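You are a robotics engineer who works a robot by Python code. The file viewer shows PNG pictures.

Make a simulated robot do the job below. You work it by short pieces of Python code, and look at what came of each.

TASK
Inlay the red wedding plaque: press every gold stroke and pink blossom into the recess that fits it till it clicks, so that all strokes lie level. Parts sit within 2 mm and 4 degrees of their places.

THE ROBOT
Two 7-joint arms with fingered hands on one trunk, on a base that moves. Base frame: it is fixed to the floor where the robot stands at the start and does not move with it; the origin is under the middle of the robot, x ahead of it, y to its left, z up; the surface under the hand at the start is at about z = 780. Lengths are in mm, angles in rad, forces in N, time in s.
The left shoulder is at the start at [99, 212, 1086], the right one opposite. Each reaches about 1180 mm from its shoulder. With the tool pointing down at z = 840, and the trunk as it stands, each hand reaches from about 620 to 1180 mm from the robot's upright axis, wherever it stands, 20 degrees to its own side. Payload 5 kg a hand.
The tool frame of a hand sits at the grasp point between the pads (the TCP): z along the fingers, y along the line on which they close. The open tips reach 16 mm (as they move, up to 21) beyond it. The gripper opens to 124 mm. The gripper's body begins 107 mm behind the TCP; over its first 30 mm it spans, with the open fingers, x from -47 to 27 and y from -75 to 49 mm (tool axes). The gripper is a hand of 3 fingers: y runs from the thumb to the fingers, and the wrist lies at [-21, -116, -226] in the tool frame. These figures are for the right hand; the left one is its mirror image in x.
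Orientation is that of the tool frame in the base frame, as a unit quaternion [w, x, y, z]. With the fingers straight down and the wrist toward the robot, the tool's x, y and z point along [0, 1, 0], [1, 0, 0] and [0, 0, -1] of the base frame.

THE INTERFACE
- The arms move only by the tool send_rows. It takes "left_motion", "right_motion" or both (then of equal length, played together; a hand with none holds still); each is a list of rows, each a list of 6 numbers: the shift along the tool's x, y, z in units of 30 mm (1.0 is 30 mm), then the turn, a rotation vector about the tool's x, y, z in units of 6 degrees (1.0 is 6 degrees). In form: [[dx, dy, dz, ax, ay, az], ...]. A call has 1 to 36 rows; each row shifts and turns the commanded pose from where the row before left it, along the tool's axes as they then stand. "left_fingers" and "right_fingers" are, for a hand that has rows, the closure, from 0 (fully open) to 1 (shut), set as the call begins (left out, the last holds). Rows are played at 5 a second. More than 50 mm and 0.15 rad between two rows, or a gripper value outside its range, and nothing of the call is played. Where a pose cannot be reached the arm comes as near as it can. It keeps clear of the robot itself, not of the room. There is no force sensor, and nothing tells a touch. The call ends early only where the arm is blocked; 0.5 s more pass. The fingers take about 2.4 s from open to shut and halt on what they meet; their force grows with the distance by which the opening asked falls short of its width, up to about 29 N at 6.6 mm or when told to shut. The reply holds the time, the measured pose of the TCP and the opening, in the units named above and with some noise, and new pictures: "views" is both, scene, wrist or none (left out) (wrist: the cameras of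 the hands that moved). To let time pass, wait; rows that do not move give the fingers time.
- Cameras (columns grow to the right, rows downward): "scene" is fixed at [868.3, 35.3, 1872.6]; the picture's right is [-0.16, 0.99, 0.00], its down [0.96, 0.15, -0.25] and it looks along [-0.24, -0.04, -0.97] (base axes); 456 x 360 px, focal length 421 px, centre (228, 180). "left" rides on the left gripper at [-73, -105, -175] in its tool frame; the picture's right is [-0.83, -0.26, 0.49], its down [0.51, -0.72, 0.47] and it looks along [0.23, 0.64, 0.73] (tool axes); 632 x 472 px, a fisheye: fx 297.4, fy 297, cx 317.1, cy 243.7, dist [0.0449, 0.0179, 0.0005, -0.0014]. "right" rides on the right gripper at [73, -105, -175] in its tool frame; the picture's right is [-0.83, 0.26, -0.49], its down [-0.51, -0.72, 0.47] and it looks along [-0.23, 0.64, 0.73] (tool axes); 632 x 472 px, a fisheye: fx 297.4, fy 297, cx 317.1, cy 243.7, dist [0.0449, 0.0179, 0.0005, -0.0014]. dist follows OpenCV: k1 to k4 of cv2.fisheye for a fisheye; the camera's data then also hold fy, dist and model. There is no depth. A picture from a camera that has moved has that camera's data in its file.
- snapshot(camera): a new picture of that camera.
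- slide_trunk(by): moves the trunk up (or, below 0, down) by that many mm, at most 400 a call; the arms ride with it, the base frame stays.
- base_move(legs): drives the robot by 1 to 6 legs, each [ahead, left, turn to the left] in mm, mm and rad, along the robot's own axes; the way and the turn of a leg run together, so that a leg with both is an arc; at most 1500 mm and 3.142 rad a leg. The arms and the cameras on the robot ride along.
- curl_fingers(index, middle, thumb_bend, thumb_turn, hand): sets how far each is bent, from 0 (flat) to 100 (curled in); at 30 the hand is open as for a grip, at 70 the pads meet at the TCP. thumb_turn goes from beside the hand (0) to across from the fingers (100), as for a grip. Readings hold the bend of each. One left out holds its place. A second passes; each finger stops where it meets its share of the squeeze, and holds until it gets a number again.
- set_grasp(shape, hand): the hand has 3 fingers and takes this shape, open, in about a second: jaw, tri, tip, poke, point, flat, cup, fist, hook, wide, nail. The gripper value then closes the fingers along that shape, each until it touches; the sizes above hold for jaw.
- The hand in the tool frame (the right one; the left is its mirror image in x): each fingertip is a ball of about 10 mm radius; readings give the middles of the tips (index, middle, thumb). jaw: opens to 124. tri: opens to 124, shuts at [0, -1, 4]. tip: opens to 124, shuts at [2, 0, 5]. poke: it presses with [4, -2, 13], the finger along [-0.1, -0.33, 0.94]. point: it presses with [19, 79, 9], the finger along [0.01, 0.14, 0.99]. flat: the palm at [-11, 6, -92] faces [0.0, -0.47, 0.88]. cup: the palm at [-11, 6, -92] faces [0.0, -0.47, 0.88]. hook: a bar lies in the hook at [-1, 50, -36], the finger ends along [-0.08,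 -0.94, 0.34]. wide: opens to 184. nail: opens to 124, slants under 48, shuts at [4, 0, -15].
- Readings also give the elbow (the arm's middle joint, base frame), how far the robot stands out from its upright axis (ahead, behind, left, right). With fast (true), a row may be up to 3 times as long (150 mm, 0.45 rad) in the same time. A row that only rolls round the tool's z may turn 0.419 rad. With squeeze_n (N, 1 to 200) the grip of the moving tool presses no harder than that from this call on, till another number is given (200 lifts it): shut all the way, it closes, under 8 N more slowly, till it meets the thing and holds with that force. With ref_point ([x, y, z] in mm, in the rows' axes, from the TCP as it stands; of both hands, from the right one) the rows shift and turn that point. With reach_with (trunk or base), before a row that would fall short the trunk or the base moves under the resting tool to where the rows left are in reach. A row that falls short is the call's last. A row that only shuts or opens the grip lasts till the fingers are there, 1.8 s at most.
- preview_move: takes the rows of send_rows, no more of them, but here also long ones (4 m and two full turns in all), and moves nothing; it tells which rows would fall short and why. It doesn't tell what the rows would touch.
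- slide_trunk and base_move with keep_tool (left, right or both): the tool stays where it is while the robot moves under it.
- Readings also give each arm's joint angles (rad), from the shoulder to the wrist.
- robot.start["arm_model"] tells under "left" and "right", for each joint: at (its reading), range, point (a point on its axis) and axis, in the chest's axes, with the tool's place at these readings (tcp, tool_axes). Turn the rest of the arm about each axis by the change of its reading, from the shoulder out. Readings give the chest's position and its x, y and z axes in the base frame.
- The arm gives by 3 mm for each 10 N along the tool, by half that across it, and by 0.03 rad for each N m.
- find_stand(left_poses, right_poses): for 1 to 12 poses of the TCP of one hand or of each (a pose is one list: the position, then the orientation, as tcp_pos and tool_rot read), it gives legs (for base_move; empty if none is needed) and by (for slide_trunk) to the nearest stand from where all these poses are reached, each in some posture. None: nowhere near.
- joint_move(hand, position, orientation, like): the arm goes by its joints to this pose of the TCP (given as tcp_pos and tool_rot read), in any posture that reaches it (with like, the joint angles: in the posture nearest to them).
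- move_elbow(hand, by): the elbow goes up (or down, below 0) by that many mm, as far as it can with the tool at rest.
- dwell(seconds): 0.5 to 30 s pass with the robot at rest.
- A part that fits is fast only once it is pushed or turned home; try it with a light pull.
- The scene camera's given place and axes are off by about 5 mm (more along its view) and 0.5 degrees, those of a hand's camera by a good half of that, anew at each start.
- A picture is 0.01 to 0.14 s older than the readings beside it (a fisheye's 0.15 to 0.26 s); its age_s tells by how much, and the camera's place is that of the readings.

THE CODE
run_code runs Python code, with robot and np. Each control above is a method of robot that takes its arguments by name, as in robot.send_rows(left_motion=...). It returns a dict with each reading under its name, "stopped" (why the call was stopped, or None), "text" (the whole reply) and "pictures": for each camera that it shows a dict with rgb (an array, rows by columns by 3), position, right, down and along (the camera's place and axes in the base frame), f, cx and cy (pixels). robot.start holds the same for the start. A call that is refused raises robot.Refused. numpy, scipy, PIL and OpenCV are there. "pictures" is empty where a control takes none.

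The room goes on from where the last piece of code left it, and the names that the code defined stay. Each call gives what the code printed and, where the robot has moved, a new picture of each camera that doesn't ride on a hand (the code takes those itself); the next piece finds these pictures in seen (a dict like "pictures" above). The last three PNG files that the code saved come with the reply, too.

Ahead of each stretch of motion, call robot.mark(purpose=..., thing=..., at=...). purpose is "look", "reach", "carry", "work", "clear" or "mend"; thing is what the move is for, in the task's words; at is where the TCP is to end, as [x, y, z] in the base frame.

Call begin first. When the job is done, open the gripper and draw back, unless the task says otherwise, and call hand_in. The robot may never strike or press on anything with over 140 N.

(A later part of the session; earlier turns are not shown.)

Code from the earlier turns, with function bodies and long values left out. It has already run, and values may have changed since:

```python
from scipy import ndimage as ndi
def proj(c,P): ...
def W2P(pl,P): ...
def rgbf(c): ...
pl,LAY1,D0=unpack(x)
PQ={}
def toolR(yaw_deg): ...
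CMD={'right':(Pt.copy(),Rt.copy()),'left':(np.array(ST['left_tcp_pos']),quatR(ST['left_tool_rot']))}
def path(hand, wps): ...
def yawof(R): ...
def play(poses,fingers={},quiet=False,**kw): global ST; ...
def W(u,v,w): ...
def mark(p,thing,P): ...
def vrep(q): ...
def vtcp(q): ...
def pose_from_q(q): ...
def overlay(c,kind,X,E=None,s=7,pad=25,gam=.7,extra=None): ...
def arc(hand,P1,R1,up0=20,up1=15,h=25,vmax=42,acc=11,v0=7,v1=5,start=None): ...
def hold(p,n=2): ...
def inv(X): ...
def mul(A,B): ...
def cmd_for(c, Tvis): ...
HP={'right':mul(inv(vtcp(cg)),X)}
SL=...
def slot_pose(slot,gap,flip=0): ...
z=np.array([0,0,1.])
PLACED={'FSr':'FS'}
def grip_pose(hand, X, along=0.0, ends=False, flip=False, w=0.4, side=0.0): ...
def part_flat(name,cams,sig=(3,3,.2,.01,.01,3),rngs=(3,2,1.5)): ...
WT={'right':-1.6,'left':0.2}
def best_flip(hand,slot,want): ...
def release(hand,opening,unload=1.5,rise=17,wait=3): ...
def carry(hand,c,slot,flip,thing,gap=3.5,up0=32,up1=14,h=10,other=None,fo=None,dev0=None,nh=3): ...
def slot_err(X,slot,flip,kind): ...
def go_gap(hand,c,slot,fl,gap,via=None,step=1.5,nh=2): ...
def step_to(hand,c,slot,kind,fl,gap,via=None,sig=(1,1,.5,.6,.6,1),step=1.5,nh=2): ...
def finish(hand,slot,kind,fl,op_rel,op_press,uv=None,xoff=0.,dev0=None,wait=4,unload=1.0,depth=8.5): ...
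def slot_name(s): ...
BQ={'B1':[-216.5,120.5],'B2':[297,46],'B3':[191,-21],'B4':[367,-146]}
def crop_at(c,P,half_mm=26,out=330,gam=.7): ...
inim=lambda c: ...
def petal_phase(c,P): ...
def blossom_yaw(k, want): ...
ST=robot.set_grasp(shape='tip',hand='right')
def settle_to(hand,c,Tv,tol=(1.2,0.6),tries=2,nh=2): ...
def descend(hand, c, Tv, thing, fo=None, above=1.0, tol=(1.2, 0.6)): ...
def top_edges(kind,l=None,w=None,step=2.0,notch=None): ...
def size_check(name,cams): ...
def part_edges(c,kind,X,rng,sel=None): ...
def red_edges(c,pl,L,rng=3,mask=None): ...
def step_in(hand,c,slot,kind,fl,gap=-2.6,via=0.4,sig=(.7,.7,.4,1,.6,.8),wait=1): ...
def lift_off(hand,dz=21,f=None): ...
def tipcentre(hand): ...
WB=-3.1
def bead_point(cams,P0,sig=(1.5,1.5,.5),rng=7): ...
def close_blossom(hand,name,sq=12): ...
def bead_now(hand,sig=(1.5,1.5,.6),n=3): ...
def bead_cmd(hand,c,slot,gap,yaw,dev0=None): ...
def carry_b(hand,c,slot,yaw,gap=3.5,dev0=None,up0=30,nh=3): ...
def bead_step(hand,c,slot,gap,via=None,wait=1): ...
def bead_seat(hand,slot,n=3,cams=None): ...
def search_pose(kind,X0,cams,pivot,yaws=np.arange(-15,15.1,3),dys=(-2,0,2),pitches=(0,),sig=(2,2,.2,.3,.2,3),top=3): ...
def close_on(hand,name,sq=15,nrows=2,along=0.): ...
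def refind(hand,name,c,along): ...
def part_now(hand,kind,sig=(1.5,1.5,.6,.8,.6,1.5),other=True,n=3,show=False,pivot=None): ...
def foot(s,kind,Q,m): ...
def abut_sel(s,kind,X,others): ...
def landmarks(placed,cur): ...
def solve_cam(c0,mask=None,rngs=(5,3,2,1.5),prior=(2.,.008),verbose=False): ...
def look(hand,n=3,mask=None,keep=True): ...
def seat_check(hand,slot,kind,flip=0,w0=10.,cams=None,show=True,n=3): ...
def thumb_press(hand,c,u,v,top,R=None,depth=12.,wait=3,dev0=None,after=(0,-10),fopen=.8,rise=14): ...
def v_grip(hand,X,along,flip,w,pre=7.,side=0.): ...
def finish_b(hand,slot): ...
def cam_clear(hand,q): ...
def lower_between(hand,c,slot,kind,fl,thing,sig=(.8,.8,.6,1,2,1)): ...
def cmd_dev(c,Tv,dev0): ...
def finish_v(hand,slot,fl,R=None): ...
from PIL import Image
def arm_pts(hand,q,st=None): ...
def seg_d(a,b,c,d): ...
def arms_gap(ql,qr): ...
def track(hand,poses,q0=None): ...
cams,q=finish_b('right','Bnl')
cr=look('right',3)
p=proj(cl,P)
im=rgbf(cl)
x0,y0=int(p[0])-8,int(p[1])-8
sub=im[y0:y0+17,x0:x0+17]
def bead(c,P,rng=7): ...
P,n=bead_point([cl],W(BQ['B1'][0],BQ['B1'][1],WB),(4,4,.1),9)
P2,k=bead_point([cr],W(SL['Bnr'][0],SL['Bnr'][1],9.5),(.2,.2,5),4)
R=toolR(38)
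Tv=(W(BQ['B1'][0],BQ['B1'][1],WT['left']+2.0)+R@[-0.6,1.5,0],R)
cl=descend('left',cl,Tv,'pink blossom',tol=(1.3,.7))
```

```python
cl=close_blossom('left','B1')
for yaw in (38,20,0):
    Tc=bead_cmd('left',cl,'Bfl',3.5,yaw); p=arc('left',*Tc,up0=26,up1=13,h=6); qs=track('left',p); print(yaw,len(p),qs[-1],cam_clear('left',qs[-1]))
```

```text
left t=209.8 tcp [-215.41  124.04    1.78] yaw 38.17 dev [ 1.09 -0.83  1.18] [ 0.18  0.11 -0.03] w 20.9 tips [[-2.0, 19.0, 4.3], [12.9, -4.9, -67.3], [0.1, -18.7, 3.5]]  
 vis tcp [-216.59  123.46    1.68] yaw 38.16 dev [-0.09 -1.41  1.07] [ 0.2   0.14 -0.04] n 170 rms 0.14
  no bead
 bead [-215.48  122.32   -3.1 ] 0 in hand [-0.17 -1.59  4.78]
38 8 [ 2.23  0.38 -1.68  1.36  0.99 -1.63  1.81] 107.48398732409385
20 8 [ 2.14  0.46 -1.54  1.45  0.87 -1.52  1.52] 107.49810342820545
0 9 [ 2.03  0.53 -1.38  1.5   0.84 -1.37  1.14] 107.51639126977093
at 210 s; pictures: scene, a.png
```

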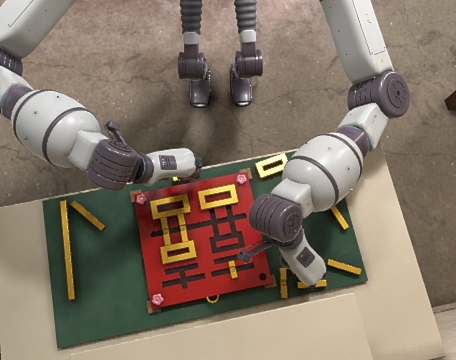

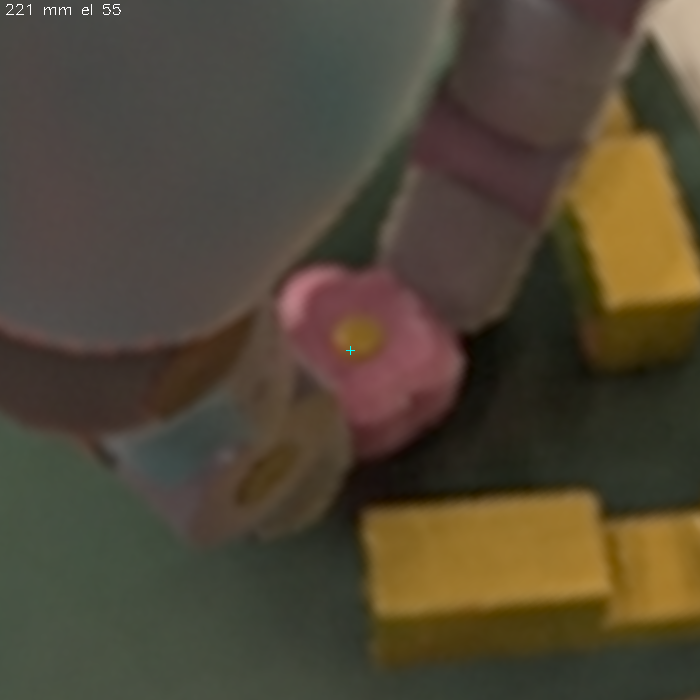

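```python
def bead(c,P,rng=7):
    p=proj(c,P); h,w=c['rgb'].shape[:2]
    if not(rng+6<p[0]<w-rng-6 and rng+6<p[1]<h-rng-6): return None
    im=rgbf(c); x0,y0=int(p[0])-rng-4,int(p[1])-rng-4; sub=im[y0:y0+2*rng+9,x0:x0+2*rng+9]
    Y=sub[...,1]-sub[...,2]; pink=(sub[...,2]>sub[...,1]-4)&(sub[...,0]>1.25*sub[...,1])&(sub[...,0]>70)&(sub[...,1]>.4*sub[...,0])
    if pink.mean()<.2: return None
    b=np.median(Y[pink]); k=min(1,np.median(sub[...,0][pink])/130); lab,n=ndi.label(Y>b+28*k); best=None
    for i in range(1,n+1):
        m=lab==i; ring=ndi.binary_dilation(m,iterations=4)&~ndi.binary_dilation(m,iterations=2)
        if m[0].any() or m[-1].any() or m[:,0].any() or m[:,-1].any() or pink[ring].mean()<.5: continue
        mm=ndi.binary_dilation(m,iterations=1); wv=np.clip((Y-b-6*k)/45/k,0,1)*mm; cy,cx=ndi.center_of_mass(wv)
        if best is None or m.sum()>best[1]: best=(np.array([x0+cx,y0+cy]),wv.sum())
    return best
c=cl; hand='left'
P,n=bead_point([c],W(BQ['B1'][0],BQ['B1'][1],WB),(4,4,.1),9); T=vtcp(c)
HP[hand]=(T[1].T@(P-T[0]),HP[hand][1]); print(W2P(pl,P),n,HP[hand][0]); Image.fromarray(crop_at(c,P,45,700)).save('a.png')
```

```text
[-216.97  123.9    -3.1 ] 1 [0.02 0.58 4.78]
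at 210 s; pictures: a.png
```

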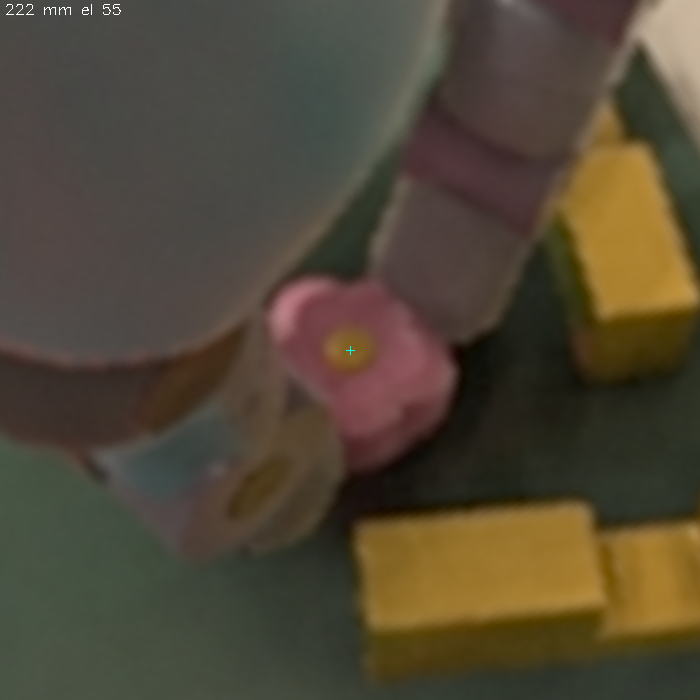

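```python
CUR={'Bfl':'B'}
carry_b('left',cl,'Bfl',25,gap=3.5,dev0=(0,-.8,1.0),up0=27)
cl,q,cams=bead_now('left'); print(SL['Bfl'])
```

```text
left t=212.2 tcp [-131.32  126.23   23.88] yaw 25.19 dev [-0.65 -0.03  1.7 ] [-0.02 -0.05  0.15] w 20.9 tips [[-2.0, 19.0, 4.3], [13.2, -3.6, -70.8], [-1.4, -19.6, 3.2]]  
  no bead
 vis tcp [-130.68  126.39   23.29] yaw 25.09 dev [-0.01  0.13  1.11] [-0.05 -0.02  0.04] n 417 rms 0.14
 bead [-130.92  126.91   18.51] gap 3.61 views 0 slip [0. 0. 0.]
(np.float64(-130.93246952092352), np.float64(125.97424816716156), 0)
at 212 s; pictures: scene, a.png
```

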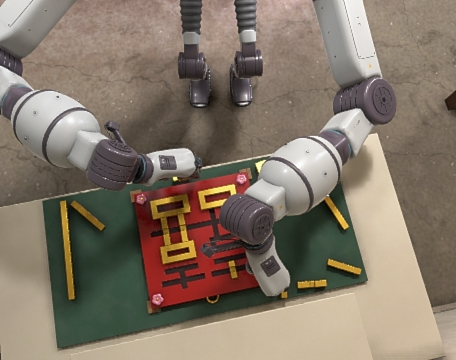

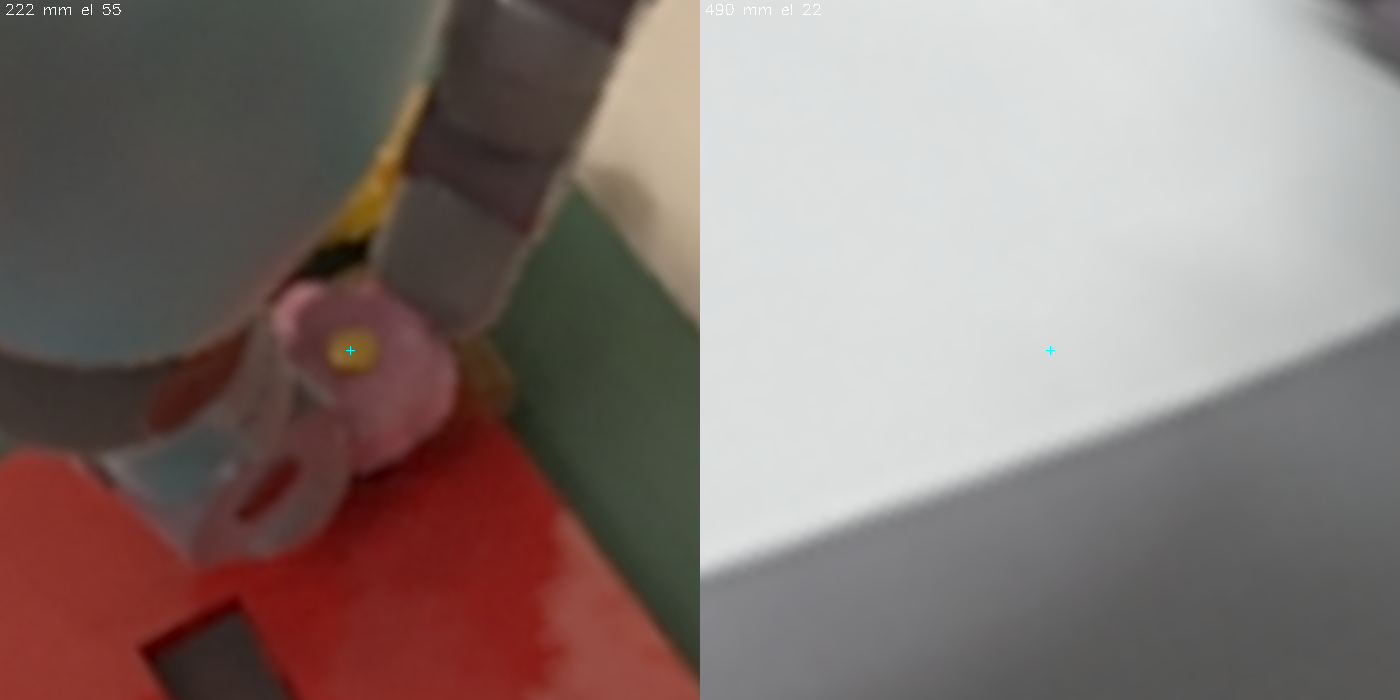

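```python
bead0=bead
def bead(c,P,rng=7):
    b=bead0(c,P,rng)
    if b is not None or c['raw']['cam']!='left': return b
    p=proj(c,P); h,w=c['rgb'].shape[:2]
    if not(20<p[0]<w-20 and 20<p[1]<h-20): return None
    im=rgbf(c); r=9; x0,y0=int(round(p[0]))-r,int(round(p[1]))-r; sub=im[y0:y0+2*r+1,x0:x0+2*r+1]; Y=sub[...,1]-sub[...,2]
    b=np.median(Y); Ys=ndi.gaussian_filter(Y,1); pk=Ys[4:-4,4:-4].max()
    if pk-b<25 or b>10 or np.median(sub[...,0])<1.25*np.median(sub[...,1]): return None
    lab,n=ndi.label(Y>b+.5*(pk-b)); i=np.unravel_index(np.argmax(Ys[4:-4,4:-4]),(2*r-7,2*r-7)); m=lab==lab[i[0]+4,i[1]+4]
    if m[0].any() or m[-1].any() or m[:,0].any() or m[:,-1].any(): return None
    wv=np.clip((Y-b-5)/(.8*(pk-b)),0,1)*ndi.binary_dilation(m,iterations=1); cy,cx=ndi.center_of_mass(wv); return np.array([x0+cx,y0+cy]),wv.sum()
T=vtcp(cl); P0=mul(T,HP['left'])[0]; P,k=bead_point([cl],P0,(1.5,1.5,.4)); print(W2P(pl,P),k,W2P(pl,P)-W2P(pl,P0))
HP['left']=(T[1].T@(P-T[0]),HP['left'][1])
```

```text
[-130.5   127.16   18.5 ] 1 [ 0.42  0.25 -0.01]
at 212 s; pictures: none, as the robot has not moved
```

```python
mark('work','pink blossom into its recess',CMD['left'][0]-6*z)
cl,q,cams=bead_step('left',cl,'Bfl',0.8)
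e=np.hypot(q[0]-SL['Bfl'][0],q[1]-SL['Bfl'][1]); print('err',e)
if e<1.0:
    cl,q,cams=bead_step('left',cl,'Bfl',-2.6,via=min(0.6,q[2]-WB-18),wait=0 if e<.5 else 1)
```

```text
vis tcp [-131.2   124.42   19.44] yaw 25.08 dev [-0.13 -0.65  0.06] [ 0.14 -0.14  0.04] n 417 rms 0.13
 bead [-131.02  125.25   14.65] gap -0.25 views 1 slip [ 0.04  0.04 -0.  ]
err 0.7317752757032986
 vis tcp [-131.21  125.41   18.3 ] yaw 25.09 dev [-0.22 -0.4   1.27] [ 0.37 -0.23  0.05] n 406 rms 0.14
 bead [-131.13  126.16   13.51] gap -1.39 views 1 slip [-0.1  -0.08  0.  ]
at 214 s; pictures: scene, a.png
```

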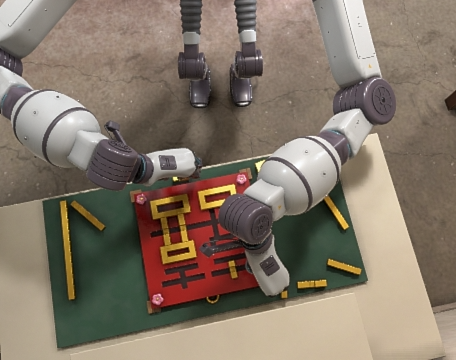

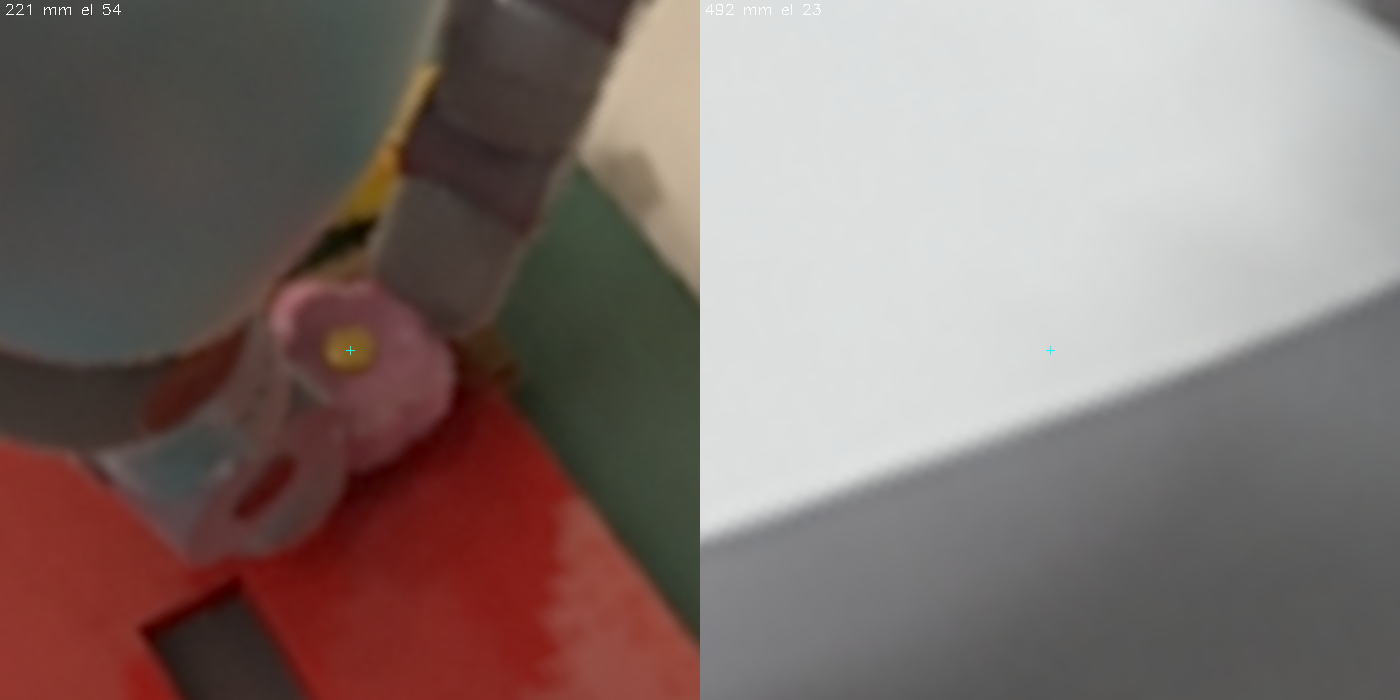

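```python
cams,q=finish_b('left','Bfl')
```

```text
left t=216.3 tcp [-130.32  124.04   36.38] yaw 24.98 dev [ 0.68 -1.77  1.35] [ 0.28  0.26 -0.06] w 32.9 tips [[-1.8, 25.3, 5.0], [12.2, -5.6, -58.4], [-0.4, -26.7, 2.9]]  
Bfl bead [-131.1   125.68   10.85] views 1
 press: give 10.6 mm [[-3.5, 2.6, 4.9], [11.5, -5.5, -67.0], [-0.4, -10.2, 3.4]]
Bfl bead [-130.95  125.94    9.46] views 1
at 221 s; pictures: scene, a.png
```

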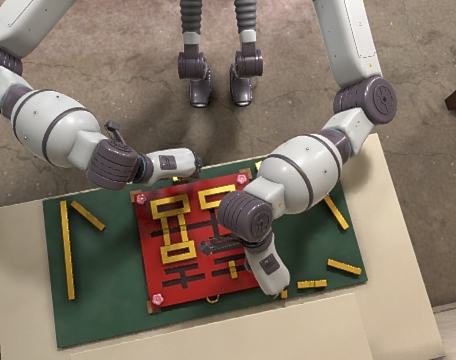

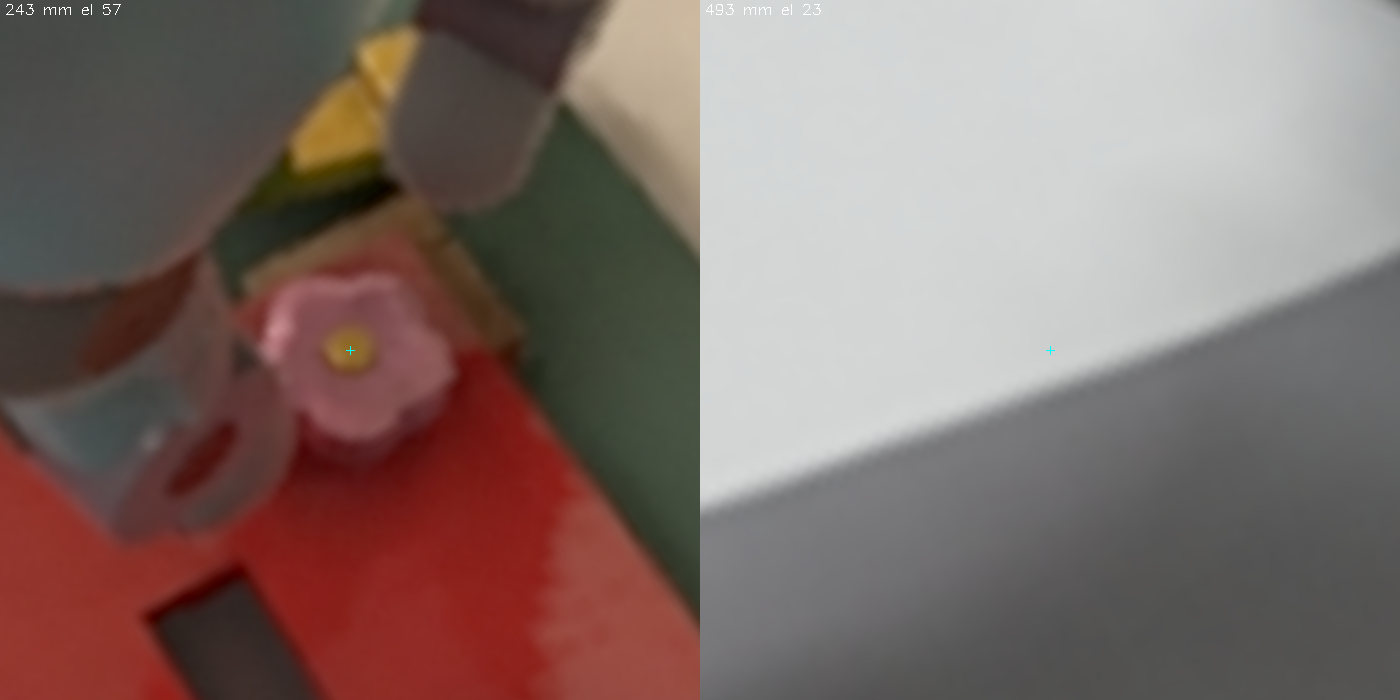

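```python
PLACED['Bfl']='B'; CUR={}
X=pose_from_q(PQ['FS1']); Tv=grip_pose('left',X,w=26); print(W2P(pl,Tv[0]),yawof(Tv[1]))
p=arc('left',Tv[0],Tv[1],up0=4,up1=8,h=8); qs=track('left',p); print(len(p),qs[-1],cam_clear('left',qs[-1]),arms_gap(qs[-1],np.array(ST['right_joint angles'])))
mark('reach','small gold frame stroke',Tv[0])
ST=robot.set_grasp(shape='jaw',hand='left')
play({'left':hold(p,2)},{'left':1-54/124})
cl=look('left',3); vrep(cl); cr=look('right',3); vrep(cr)
X,inf=part_flat('FS1',[cl,cr]); Image.fromarray(overlay(cl,'FS',X,inf['E'][0],s=5)).save('a.png'); Image.fromarray(overlay(cr,'FS',X,inf['E'][1],s=7)).save('b.png')
```

```text
[-220.93 -147.91   26.  ] 8.922638756255822
13 [ 2.2   0.84 -1.65  2.31  0.89 -1.66  1.78] 107.48556169554534 (np.float64(109.76197612821113), 4, 2)
left t=224.8 tcp [-220.87 -150.11   27.48] yaw 8.83 dev [ 0.06 -2.2   1.48] [ 0.02  0.26 -0.09] w 54.2 tips [[-8.0, 37.2, 5.4], [15.3, 35.5, 4.9], [0.1, -38.9, 3.4]]  
 vis tcp [-221.49 -149.31   27.11] yaw 8.88 dev [-0.55 -1.4   1.11] [ 0.1   0.13 -0.04] n 1044 rms 0.11
 vis tcp [  20.66 -166.52   28.27] yaw 88.77 dev [-1.32 -0.59 -1.73] [ 0.25  0.21 -0.26] n 589 rms 0.14
FS1 u -220.84 v -148.84 w -2.20 yaw 8.73 pitch -0.00 roll 0.00 [220, 302] rms 0.17
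at 225 s; pictures: scene, a.png, b.png
```

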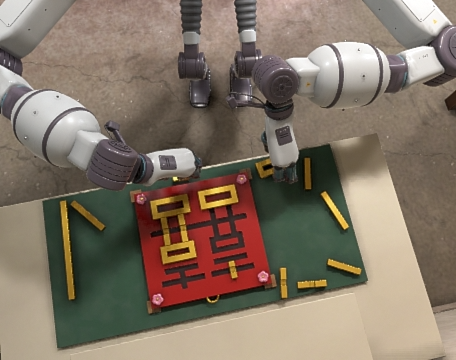

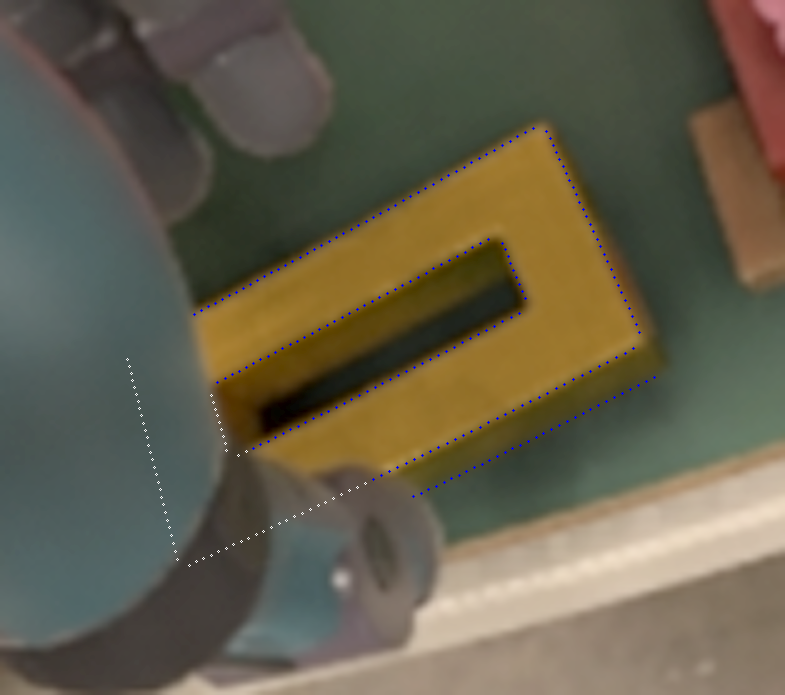

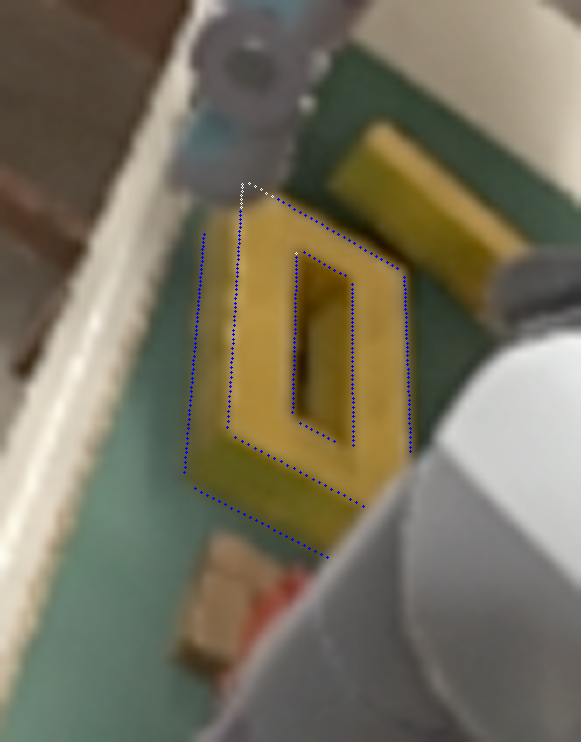

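```python
Xs,inf=part_flat('Sb',[cr,cl])
Tv=grip_pose('right',Xs,ends=True,w=WT['right']+2.0); 
cr=descend('right',cr,Tv,'short gold stroke',tol=(1.0,.7))
print(W2P(pl,Tv[0]))
Image.fromarray(crop_at(cr,Xs[0],60,700)).save('b.png')
```

```text
Sb u 22.18 v -166.60 w -2.48 yaw -0.95 pitch -0.00 roll 0.00 [94, 38] rms 0.21
 vis tcp [  20.68 -166.52    1.25] yaw 89.28 dev [-2.32 -0.51 -1.88] [ 0.07  0.35 -0.04] n 499 rms 0.18
 vis tcp [  21.44 -166.5     1.43] yaw 89.30 dev [-2.55 -0.42 -0.85] [0.42 0.06 0.21] n 505 rms 0.18
 vis tcp [  21.46 -166.74    0.29] yaw 88.81 dev [-2.76 -0.57 -0.96] [ 0.26  0.2  -0.02] n 495 rms 0.19
[  21.68 -166.59    0.4 ]
at 228 s; pictures: scene, b.png
```

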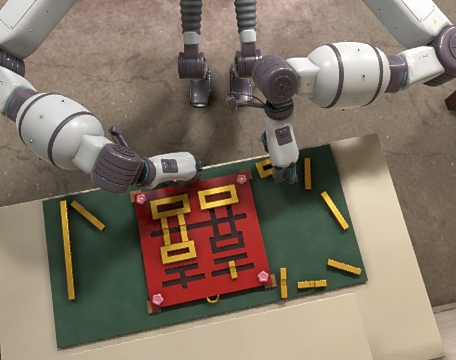

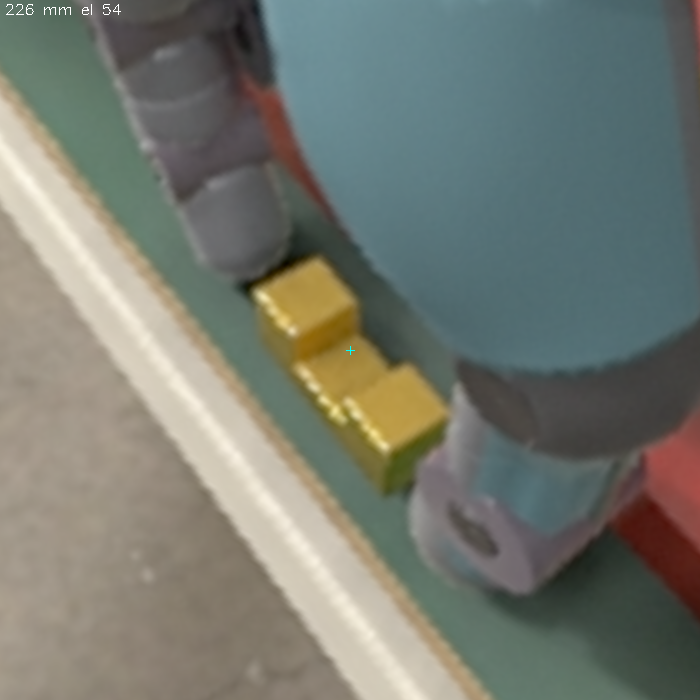

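```python
cr,X,inf=close_on('right','Sb',sq=15)
fl=best_flip('right','Sr',0); Tv=mul(slot_pose('Sr',3.5,fl),inv(HP['right'])); print(fl,yawof(Tv[1]),W2P(pl,Tv[0]))
p=arc('right',*Tv,up0=34,up1=14,h=8); qs=track('right',p); print(len(p),qs[-1],cam_clear('right',qs[-1]),min(arms_gap(np.array(ST['left_joint angles']),q) for q in qs))
print([np.round(W2P(pl,a[0])) for a in p])
```

```text
right t=229.3 tcp [  22.92 -166.53    1.98] yaw 88.72 dev [-1.31 -0.36  0.73] [ 0.06  0.11 -0.11] w 38.0 tips [[0.7, 27.2, 5.4], [-13.2, -4.0, -66.0], [-0.2, -28.1, 3.4]]  
 vis tcp [  21.56 -166.79    0.45] yaw 88.83 dev [-2.67 -0.62 -0.79] [ 0.27  0.18 -0.  ] n 503 rms 0.17
Sb u 21.41 v -166.34 w -2.49 yaw 0.04 pitch 0.01 roll 0.09 [77] rms 0.19  in hand [-0.46  0.16  2.94]
180 -1.212187340840245 [61.5  93.95 21.94]
16 [ 1.94  0.61 -1.25  1.51  0.92 -1.24  0.75] 107.52616487341024 (np.float64(108.90004798641058), 4, 2)
[array([  24., -166.,    9.]), array([  24., -166.,   23.]), array([  25., -164.,   37.]), array([  27., -148.,   39.]), array([  30., -126.,   40.]), array([  34., -101.,   41.]), array([ 37., -76.,  42.]), array([ 41., -49.,  42.]), array([ 45., -23.,  42.]), array([49.,  4., 42.]), array([52., 29., 41.]), array([56., 54., 40.]), array([59., 76., 39.]), array([61., 92., 37.]), array([62., 94., 28.]), array([62., 94., 22.])]
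at 229 s; pictures: scene, c.png
```

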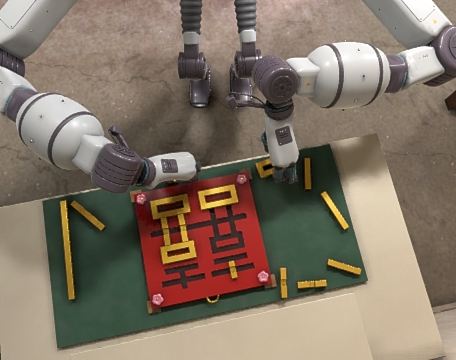

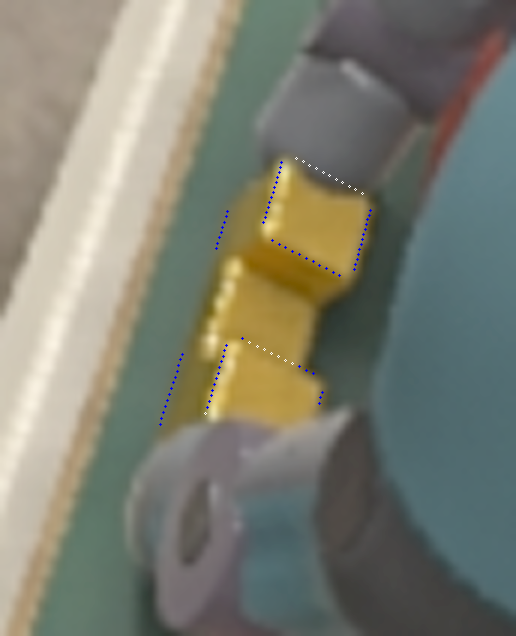

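```python
CUR={'Sr':'S'}
carry('right',cr,'Sr',fl,'short gold stroke',gap=3.5,up0=34,up1=14,h=8,dev0=(-.8,.3,-1.3))
cr,X,cams=part_now('right','S',sig=(1.5,1.5,.6,2,1,2),show=True); print('  corner err %.2f, gap %.2f..%.2f'%slot_err(X,'Sr',fl,'S'))
```

```text
right t=233.3 tcp [62.   93.87 22.68] yaw -0.96 dev [-0.31  0.22 -0.57] [-0.11  0.12  0.25] w 38.0 tips [[0.7, 27.2, 5.4], [-11.5, -2.8, -70.4], [-0.2, -28.1, 3.4]]  
 vis tcp [61.87 94.23 20.88] yaw -1.10 dev [-0.43  0.58 -2.36] [-0.17 -0.01  0.11] n 778 rms 0.11
 part u 62.40 v 93.52 w 17.96 yaw -90.03 pitch -0.26 roll 0.90 gap 2.46 [83, 85] rms 0.13 slip [0.86 0.06 0.01] [ 0.42 -0.28 -0.13] sd [0.27 0.16 0.31 0.74 0.84 0.47]
  corner err 0.70, gap 2.26..2.66
at 233 s; pictures: scene, a.png, b.png
```

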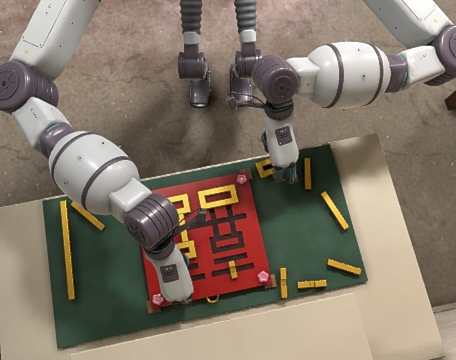

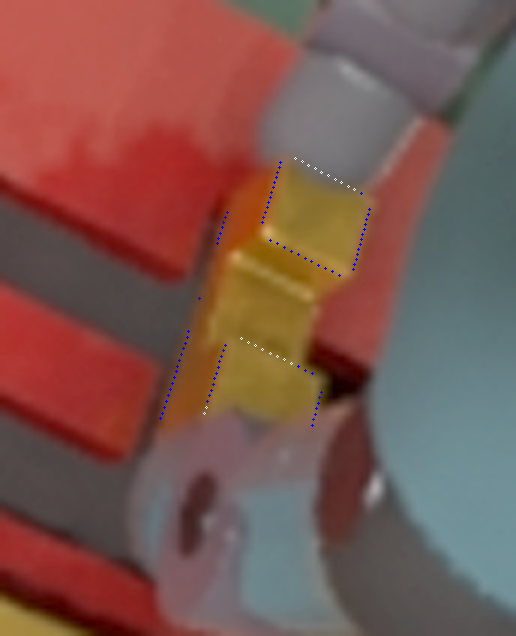

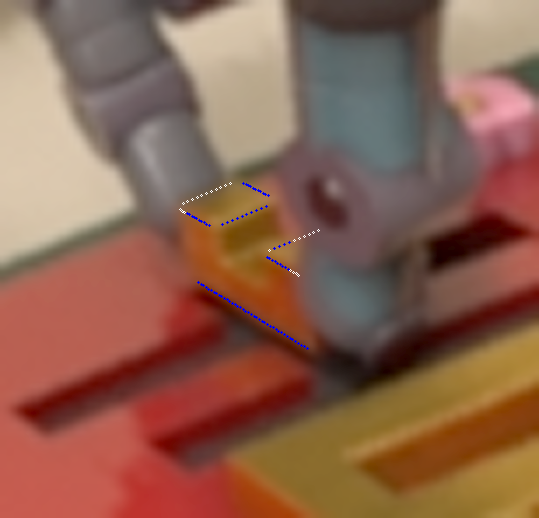

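```python
HP['right']=(HP['right'][0]+np.array([0,0.2,0]),HP['right'][1])
mark('work','short gold stroke into its recess',CMD['right'][0]-5*z)
cr,X,cams=step_in('right',cr,'Sr','S',fl,gap=-2.4,via=0.8,sig=(.7,.7,.4,1.5,.6,1),wait=1)
```

```text
vis tcp [61.43 94.16 15.97] yaw -1.08 dev [-0.47  0.14 -2.43] [-0.11  0.01  0.11] n 769 rms 0.12
 part u 61.98 v 93.51 w 13.12 yaw -90.02 pitch -0.15 roll 0.32 gap -2.38 [58, 44] rms 0.20 slip [0.15 0.06 0.09] [ 0.38 -0.16 -0.02] sd [0.24 0.14 0.26 1.02 0.54 0.38]
  corner err 0.63, gap -2.47..-2.28
at 235 s; pictures: scene, a.png, b.png
```

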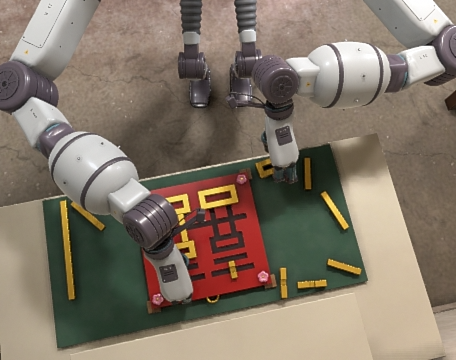

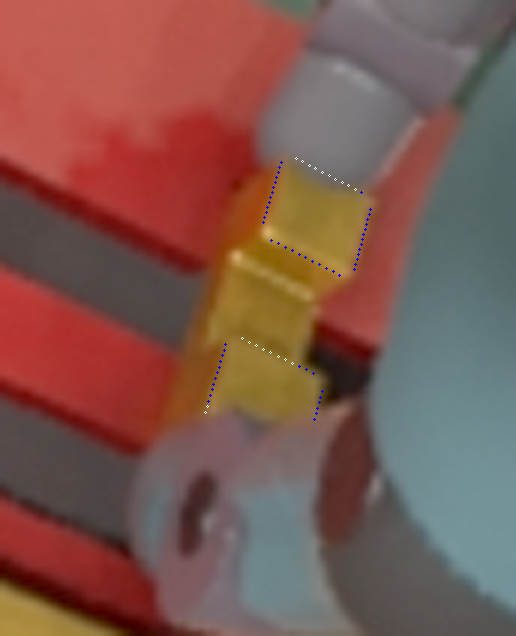

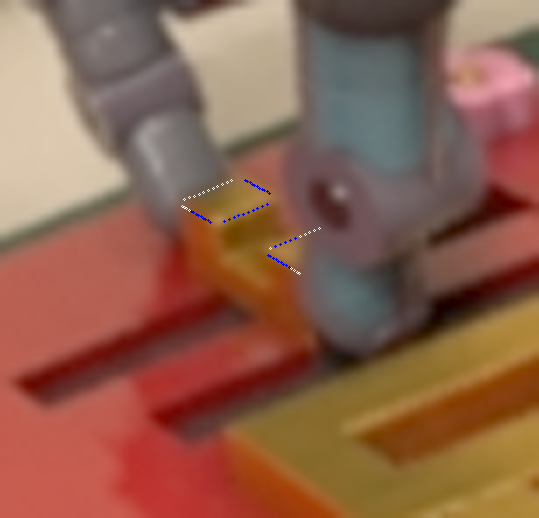

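```python
cams,X=finish('right','Sr','S',fl,49,7,dev0=(-.5,.2,-2.0),depth=12)
```

```text
right t=236.7 tcp [60.08 95.02 34.98] yaw -0.96 dev [-1.82  1.   -1.42] [-0.16  0.12  0.22] w 47.0 tips [[-0.3, 34.6, 5.2], [-12.1, -3.8, -56.5], [-0.6, -34.9, 3.7]]  
Sr u 61.86 v 94.20 w 10.88 yaw -90.07 pitch -0.07 roll 0.03 [80, 65] rms 0.16 sd [0.24 0.81 0.48]
right t=240.2 tcp [64.09 94.91 35.08] yaw -1.44 dev [ 1.63  0.51 -1.32] [ 0.15  0.27 -0.14] w 5.1 tips [[3.0, 12.9, 5.3], [-13.2, -4.7, -57.4], [1.1, -14.2, 4.3]]  
Sr u 61.75 v 93.88 w 9.53 yaw -90.13 pitch 0.09 roll 0.95 [48, 78] rms 0.19 sd [0.23 0.87 0.53]
at 240 s; pictures: scene, a.png, b.png
```

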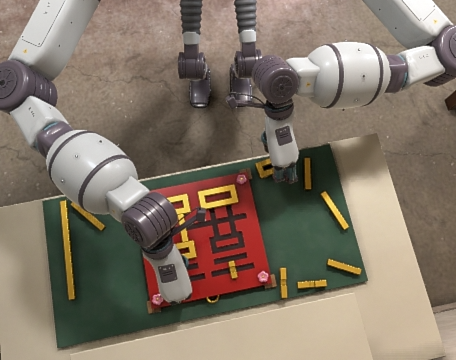

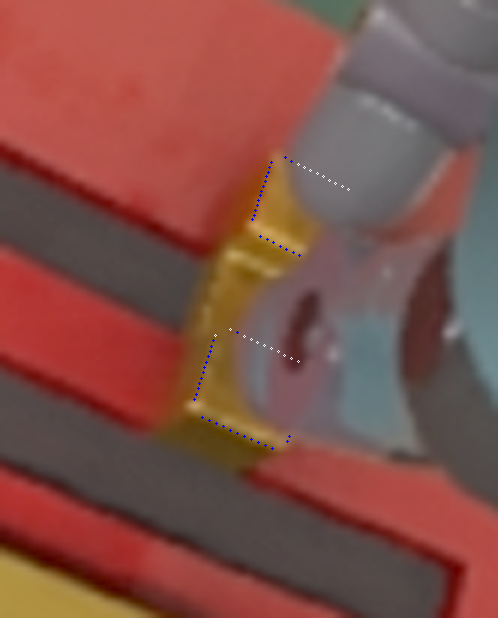

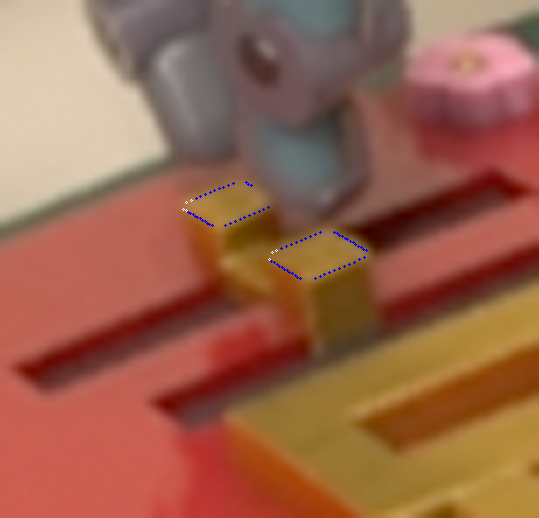

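```python
PLACED['Sr']='S'; CUR={}
pr=arc('right',W(195,-5,48),toolR(50),up0=8,up1=0.1,h=4)
cl=cams[1]; XF,inf=part_flat('FS1',[cl])
Tv=grip_pose('left',XF,w=WT['left']+2.0); Tc=cmd_for(cl,(Tv[0]+.6*z,Tv[1])); mark('reach','small gold frame stroke',Tv[0])
pL=path('left',[(Tc[0]+12*z,Tc[1],7),(Tc[0]+5*z,Tc[1],4),(Tc[0],Tc[1],2.6)]); print(len(pr),len(pL))
play({'left':hold(pL,2),'right':hold(pr,1)},{'right':.75})
cl=look('left',2,keep=False); vrep(cl); cl=settle_to('left',cl,Tv,tol=(1.5,.8)); print(W2P(pl,Tv[0]))
Image.fromarray(crop_at(cl,XF[0],70,700)).save('b.png')
```

```text
FS1 u -220.82 v -148.59 w -2.51 yaw 8.64 pitch 0.00 roll 0.00 [220] rms 0.13
10 6
left t=242.6 tcp [-217.86 -149.2     1.98] yaw 8.57 dev [ 2.63 -2.68  0.88] [ 0.23  0.23 -0.09] w 54.2 tips [[-8.0, 37.2, 5.4], [15.3, 35.5, 4.9], [0.1, -38.9, 3.4]]  
right t=242.6 tcp [194.29  -4.6   47.18] yaw 50.16 dev [-0.71  0.4  -0.82] [ 0.23 -0.04  0.16] w 27.9 tips [[2.7, 24.4, 6.3], [-13.2, -4.7, -57.4], [-0.4, -26.7, 4.3]]  
 vis tcp [-220.19 -148.43    1.06] yaw 8.57 dev [ 0.3  -1.9  -0.04] [ 0.15  0.16 -0.09] n 1112 rms 0.12
[-220.89 -148.1     1.7 ]
at 243 s; pictures: scene, b.png
```

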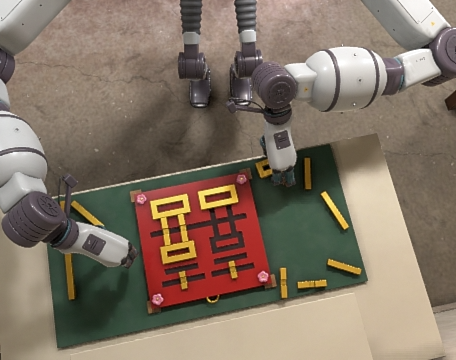

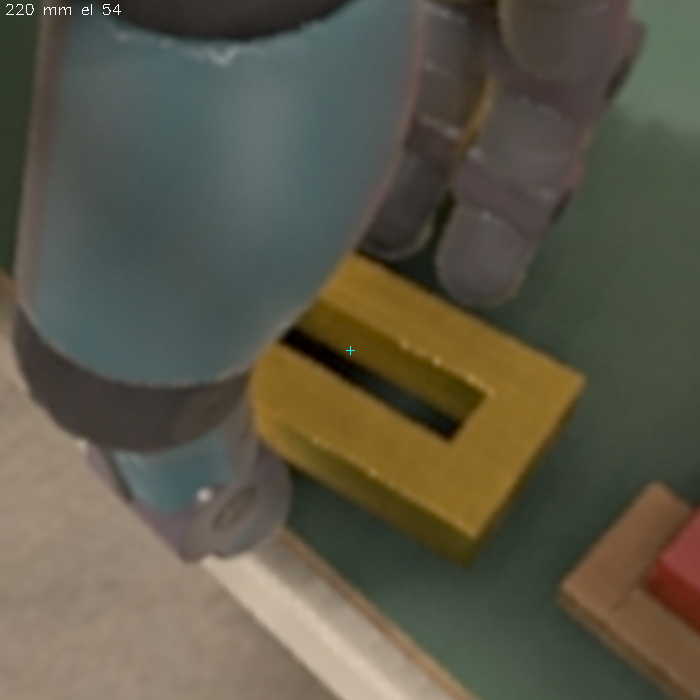

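```python
cl,X,inf=close_on('left','FS1',sq=20)
assert inf['n'][0]>120 and inf['rms']<.3 and 36<ST['left_width']<44
fl=best_flip('left','FSl',0); CUR={'FSl':'FS'}
carry('left',cl,'FSl',fl,'small gold frame stroke',gap=3.5,up0=35,up1=16,h=8,dev0=(0,-.8,.8))
cl,X,cams=part_now('left','FS',show=True); print('  corner err %.2f, gap %.2f..%.2f'%slot_err(X,'FSl',fl,'FS'))
```

```text
left t=244.3 tcp [-217.77 -149.24    1.88] yaw 8.57 dev [ 2.72 -2.71  0.78] [ 0.23  0.23 -0.09] w 36.6 tips [[-8.1, 28.3, 5.1], [15.7, 28.3, 4.1], [-0.5, -29.1, 2.8]]  
 vis tcp [-220.28 -148.43    1.11] yaw 8.58 dev [ 0.21 -1.9   0.01] [ 0.17  0.17 -0.09] n 1110 rms 0.12
FS1 u -220.60 v -149.04 w -2.57 yaw 9.54 pitch 0.01 roll -0.23 [173] rms 0.17  in hand [ 0.4  -0.56  3.67]
left t=247.4 tcp [-60.75  24.57  22.58] yaw -0.55 dev [ 0.79 -1.86  0.7 ] [0.19 0.29 0.32] w 36.2 tips [[-8.7, 27.2, 5.7], [15.0, 28.2, 5.0], [-0.5, -29.1, 2.8]]  
 vis tcp [-60.73  24.57  22.28] yaw -0.74 dev [ 0.81 -1.87  0.4 ] [0.08 0.3  0.13] n 894 rms 0.14
 part u -60.87 v 23.69 w 18.76 yaw -0.32 pitch -0.96 roll -0.48 gap 3.26 [168, 263] rms 0.15 slip [ 0.27 -0.33  0.15] [-0.33 -0.92 -0.54] sd [0.1  0.12 0.17 0.28 0.21 0.19]
  corner err 1.77, gap 2.38..4.15
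at 247 s; pictures: scene, c.png, a.png, b.png
```

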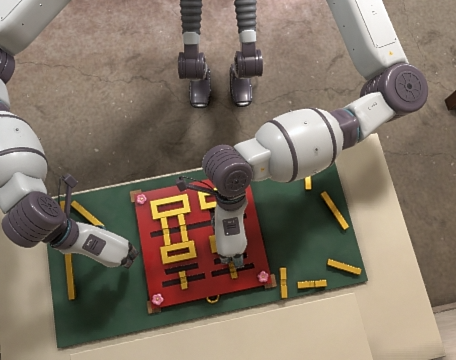

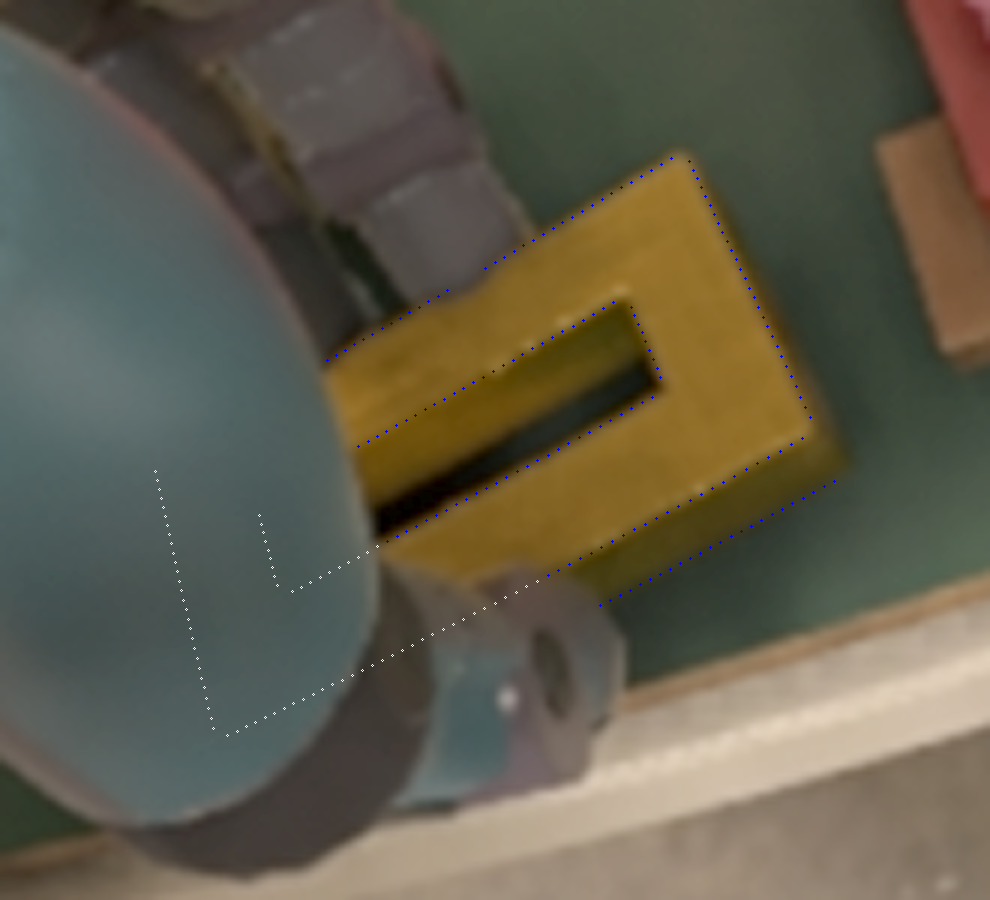

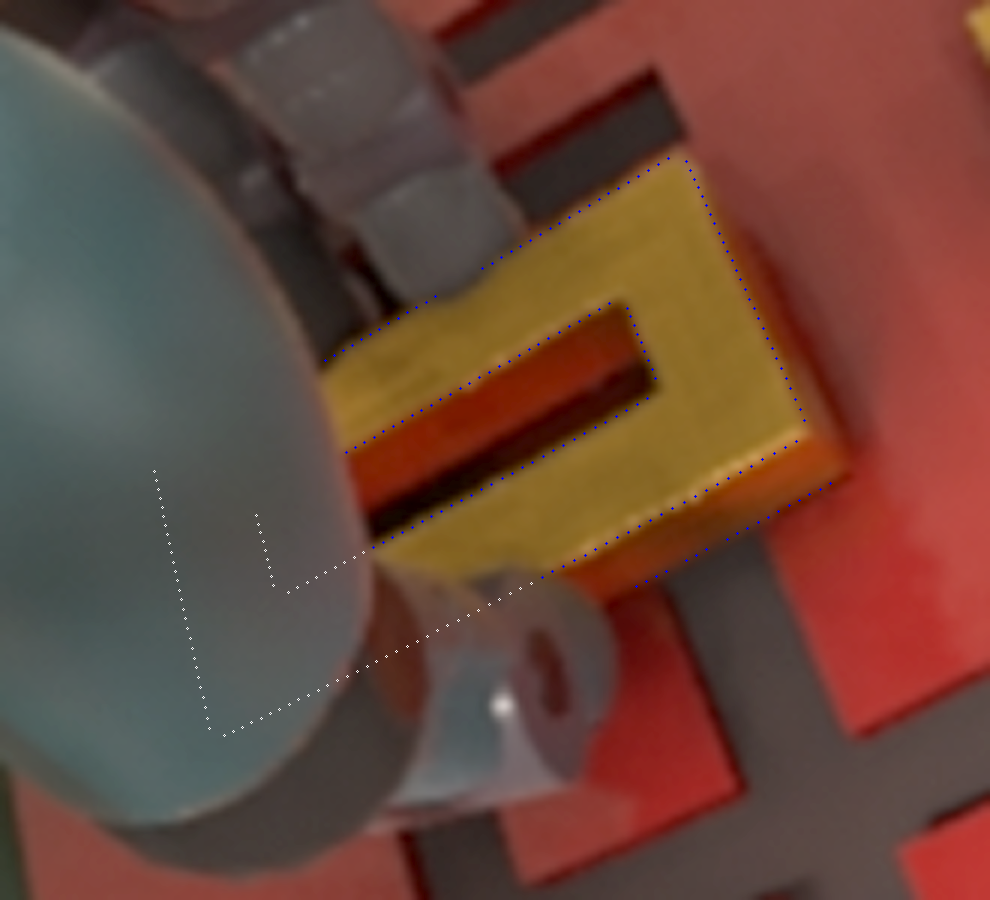

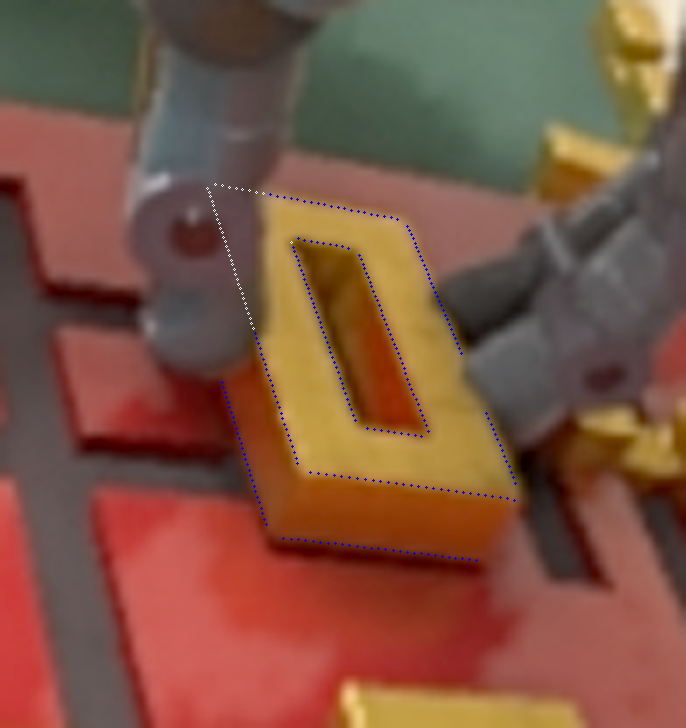

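```python
mark('work','small gold frame stroke into its recess',CMD['left'][0]-6*z)
cl,X,cams=step_to('left',cl,'FSl','FS',fl,1.3)
e,g0,g1=slot_err(X,'FSl',fl,'FS')
if e<1.0:
    cl,X,cams=step_in('left',cl,'FSl','FS',fl,gap=-2.6,via=min(0.7,(g0+g1)/2),wait=0 if e<.5 else 1)
```

```text
vis tcp [-62.36  25.97  20.2 ] yaw -0.73 dev [ 0.2  -1.85  0.28] [-0.1   0.19 -0.18] n 883 rms 0.15
 part u -62.55 v 25.15 w 16.49 yaw -0.33 pitch -0.42 roll -0.08 gap 0.99 [159, 261] rms 0.16 slip [-0.    0.03 -0.18] [-0.12 -0.22 -0.02] sd [0.1  0.12 0.17 0.27 0.21 0.2 ]
  corner err 0.61, gap 0.66..1.33
 vis tcp [-61.76  26.44  17.37] yaw -0.30 dev [ 0.18 -1.33  1.04] [ 0.04  0.16 -0.07] n 873 rms 0.14
 part u -62.02 v 25.47 w 13.86 yaw -0.30 pitch -0.11 roll -0.19 gap -1.64 [149, 209] rms 0.13 slip [-0.05 -0.16  0.2 ] [-0.26 -0.23 -0.41] sd [0.1  0.12 0.18 0.28 0.21 0.19]
  corner err 0.54, gap -1.79..-1.49
at 250 s; pictures: scene, a.png, b.png
```

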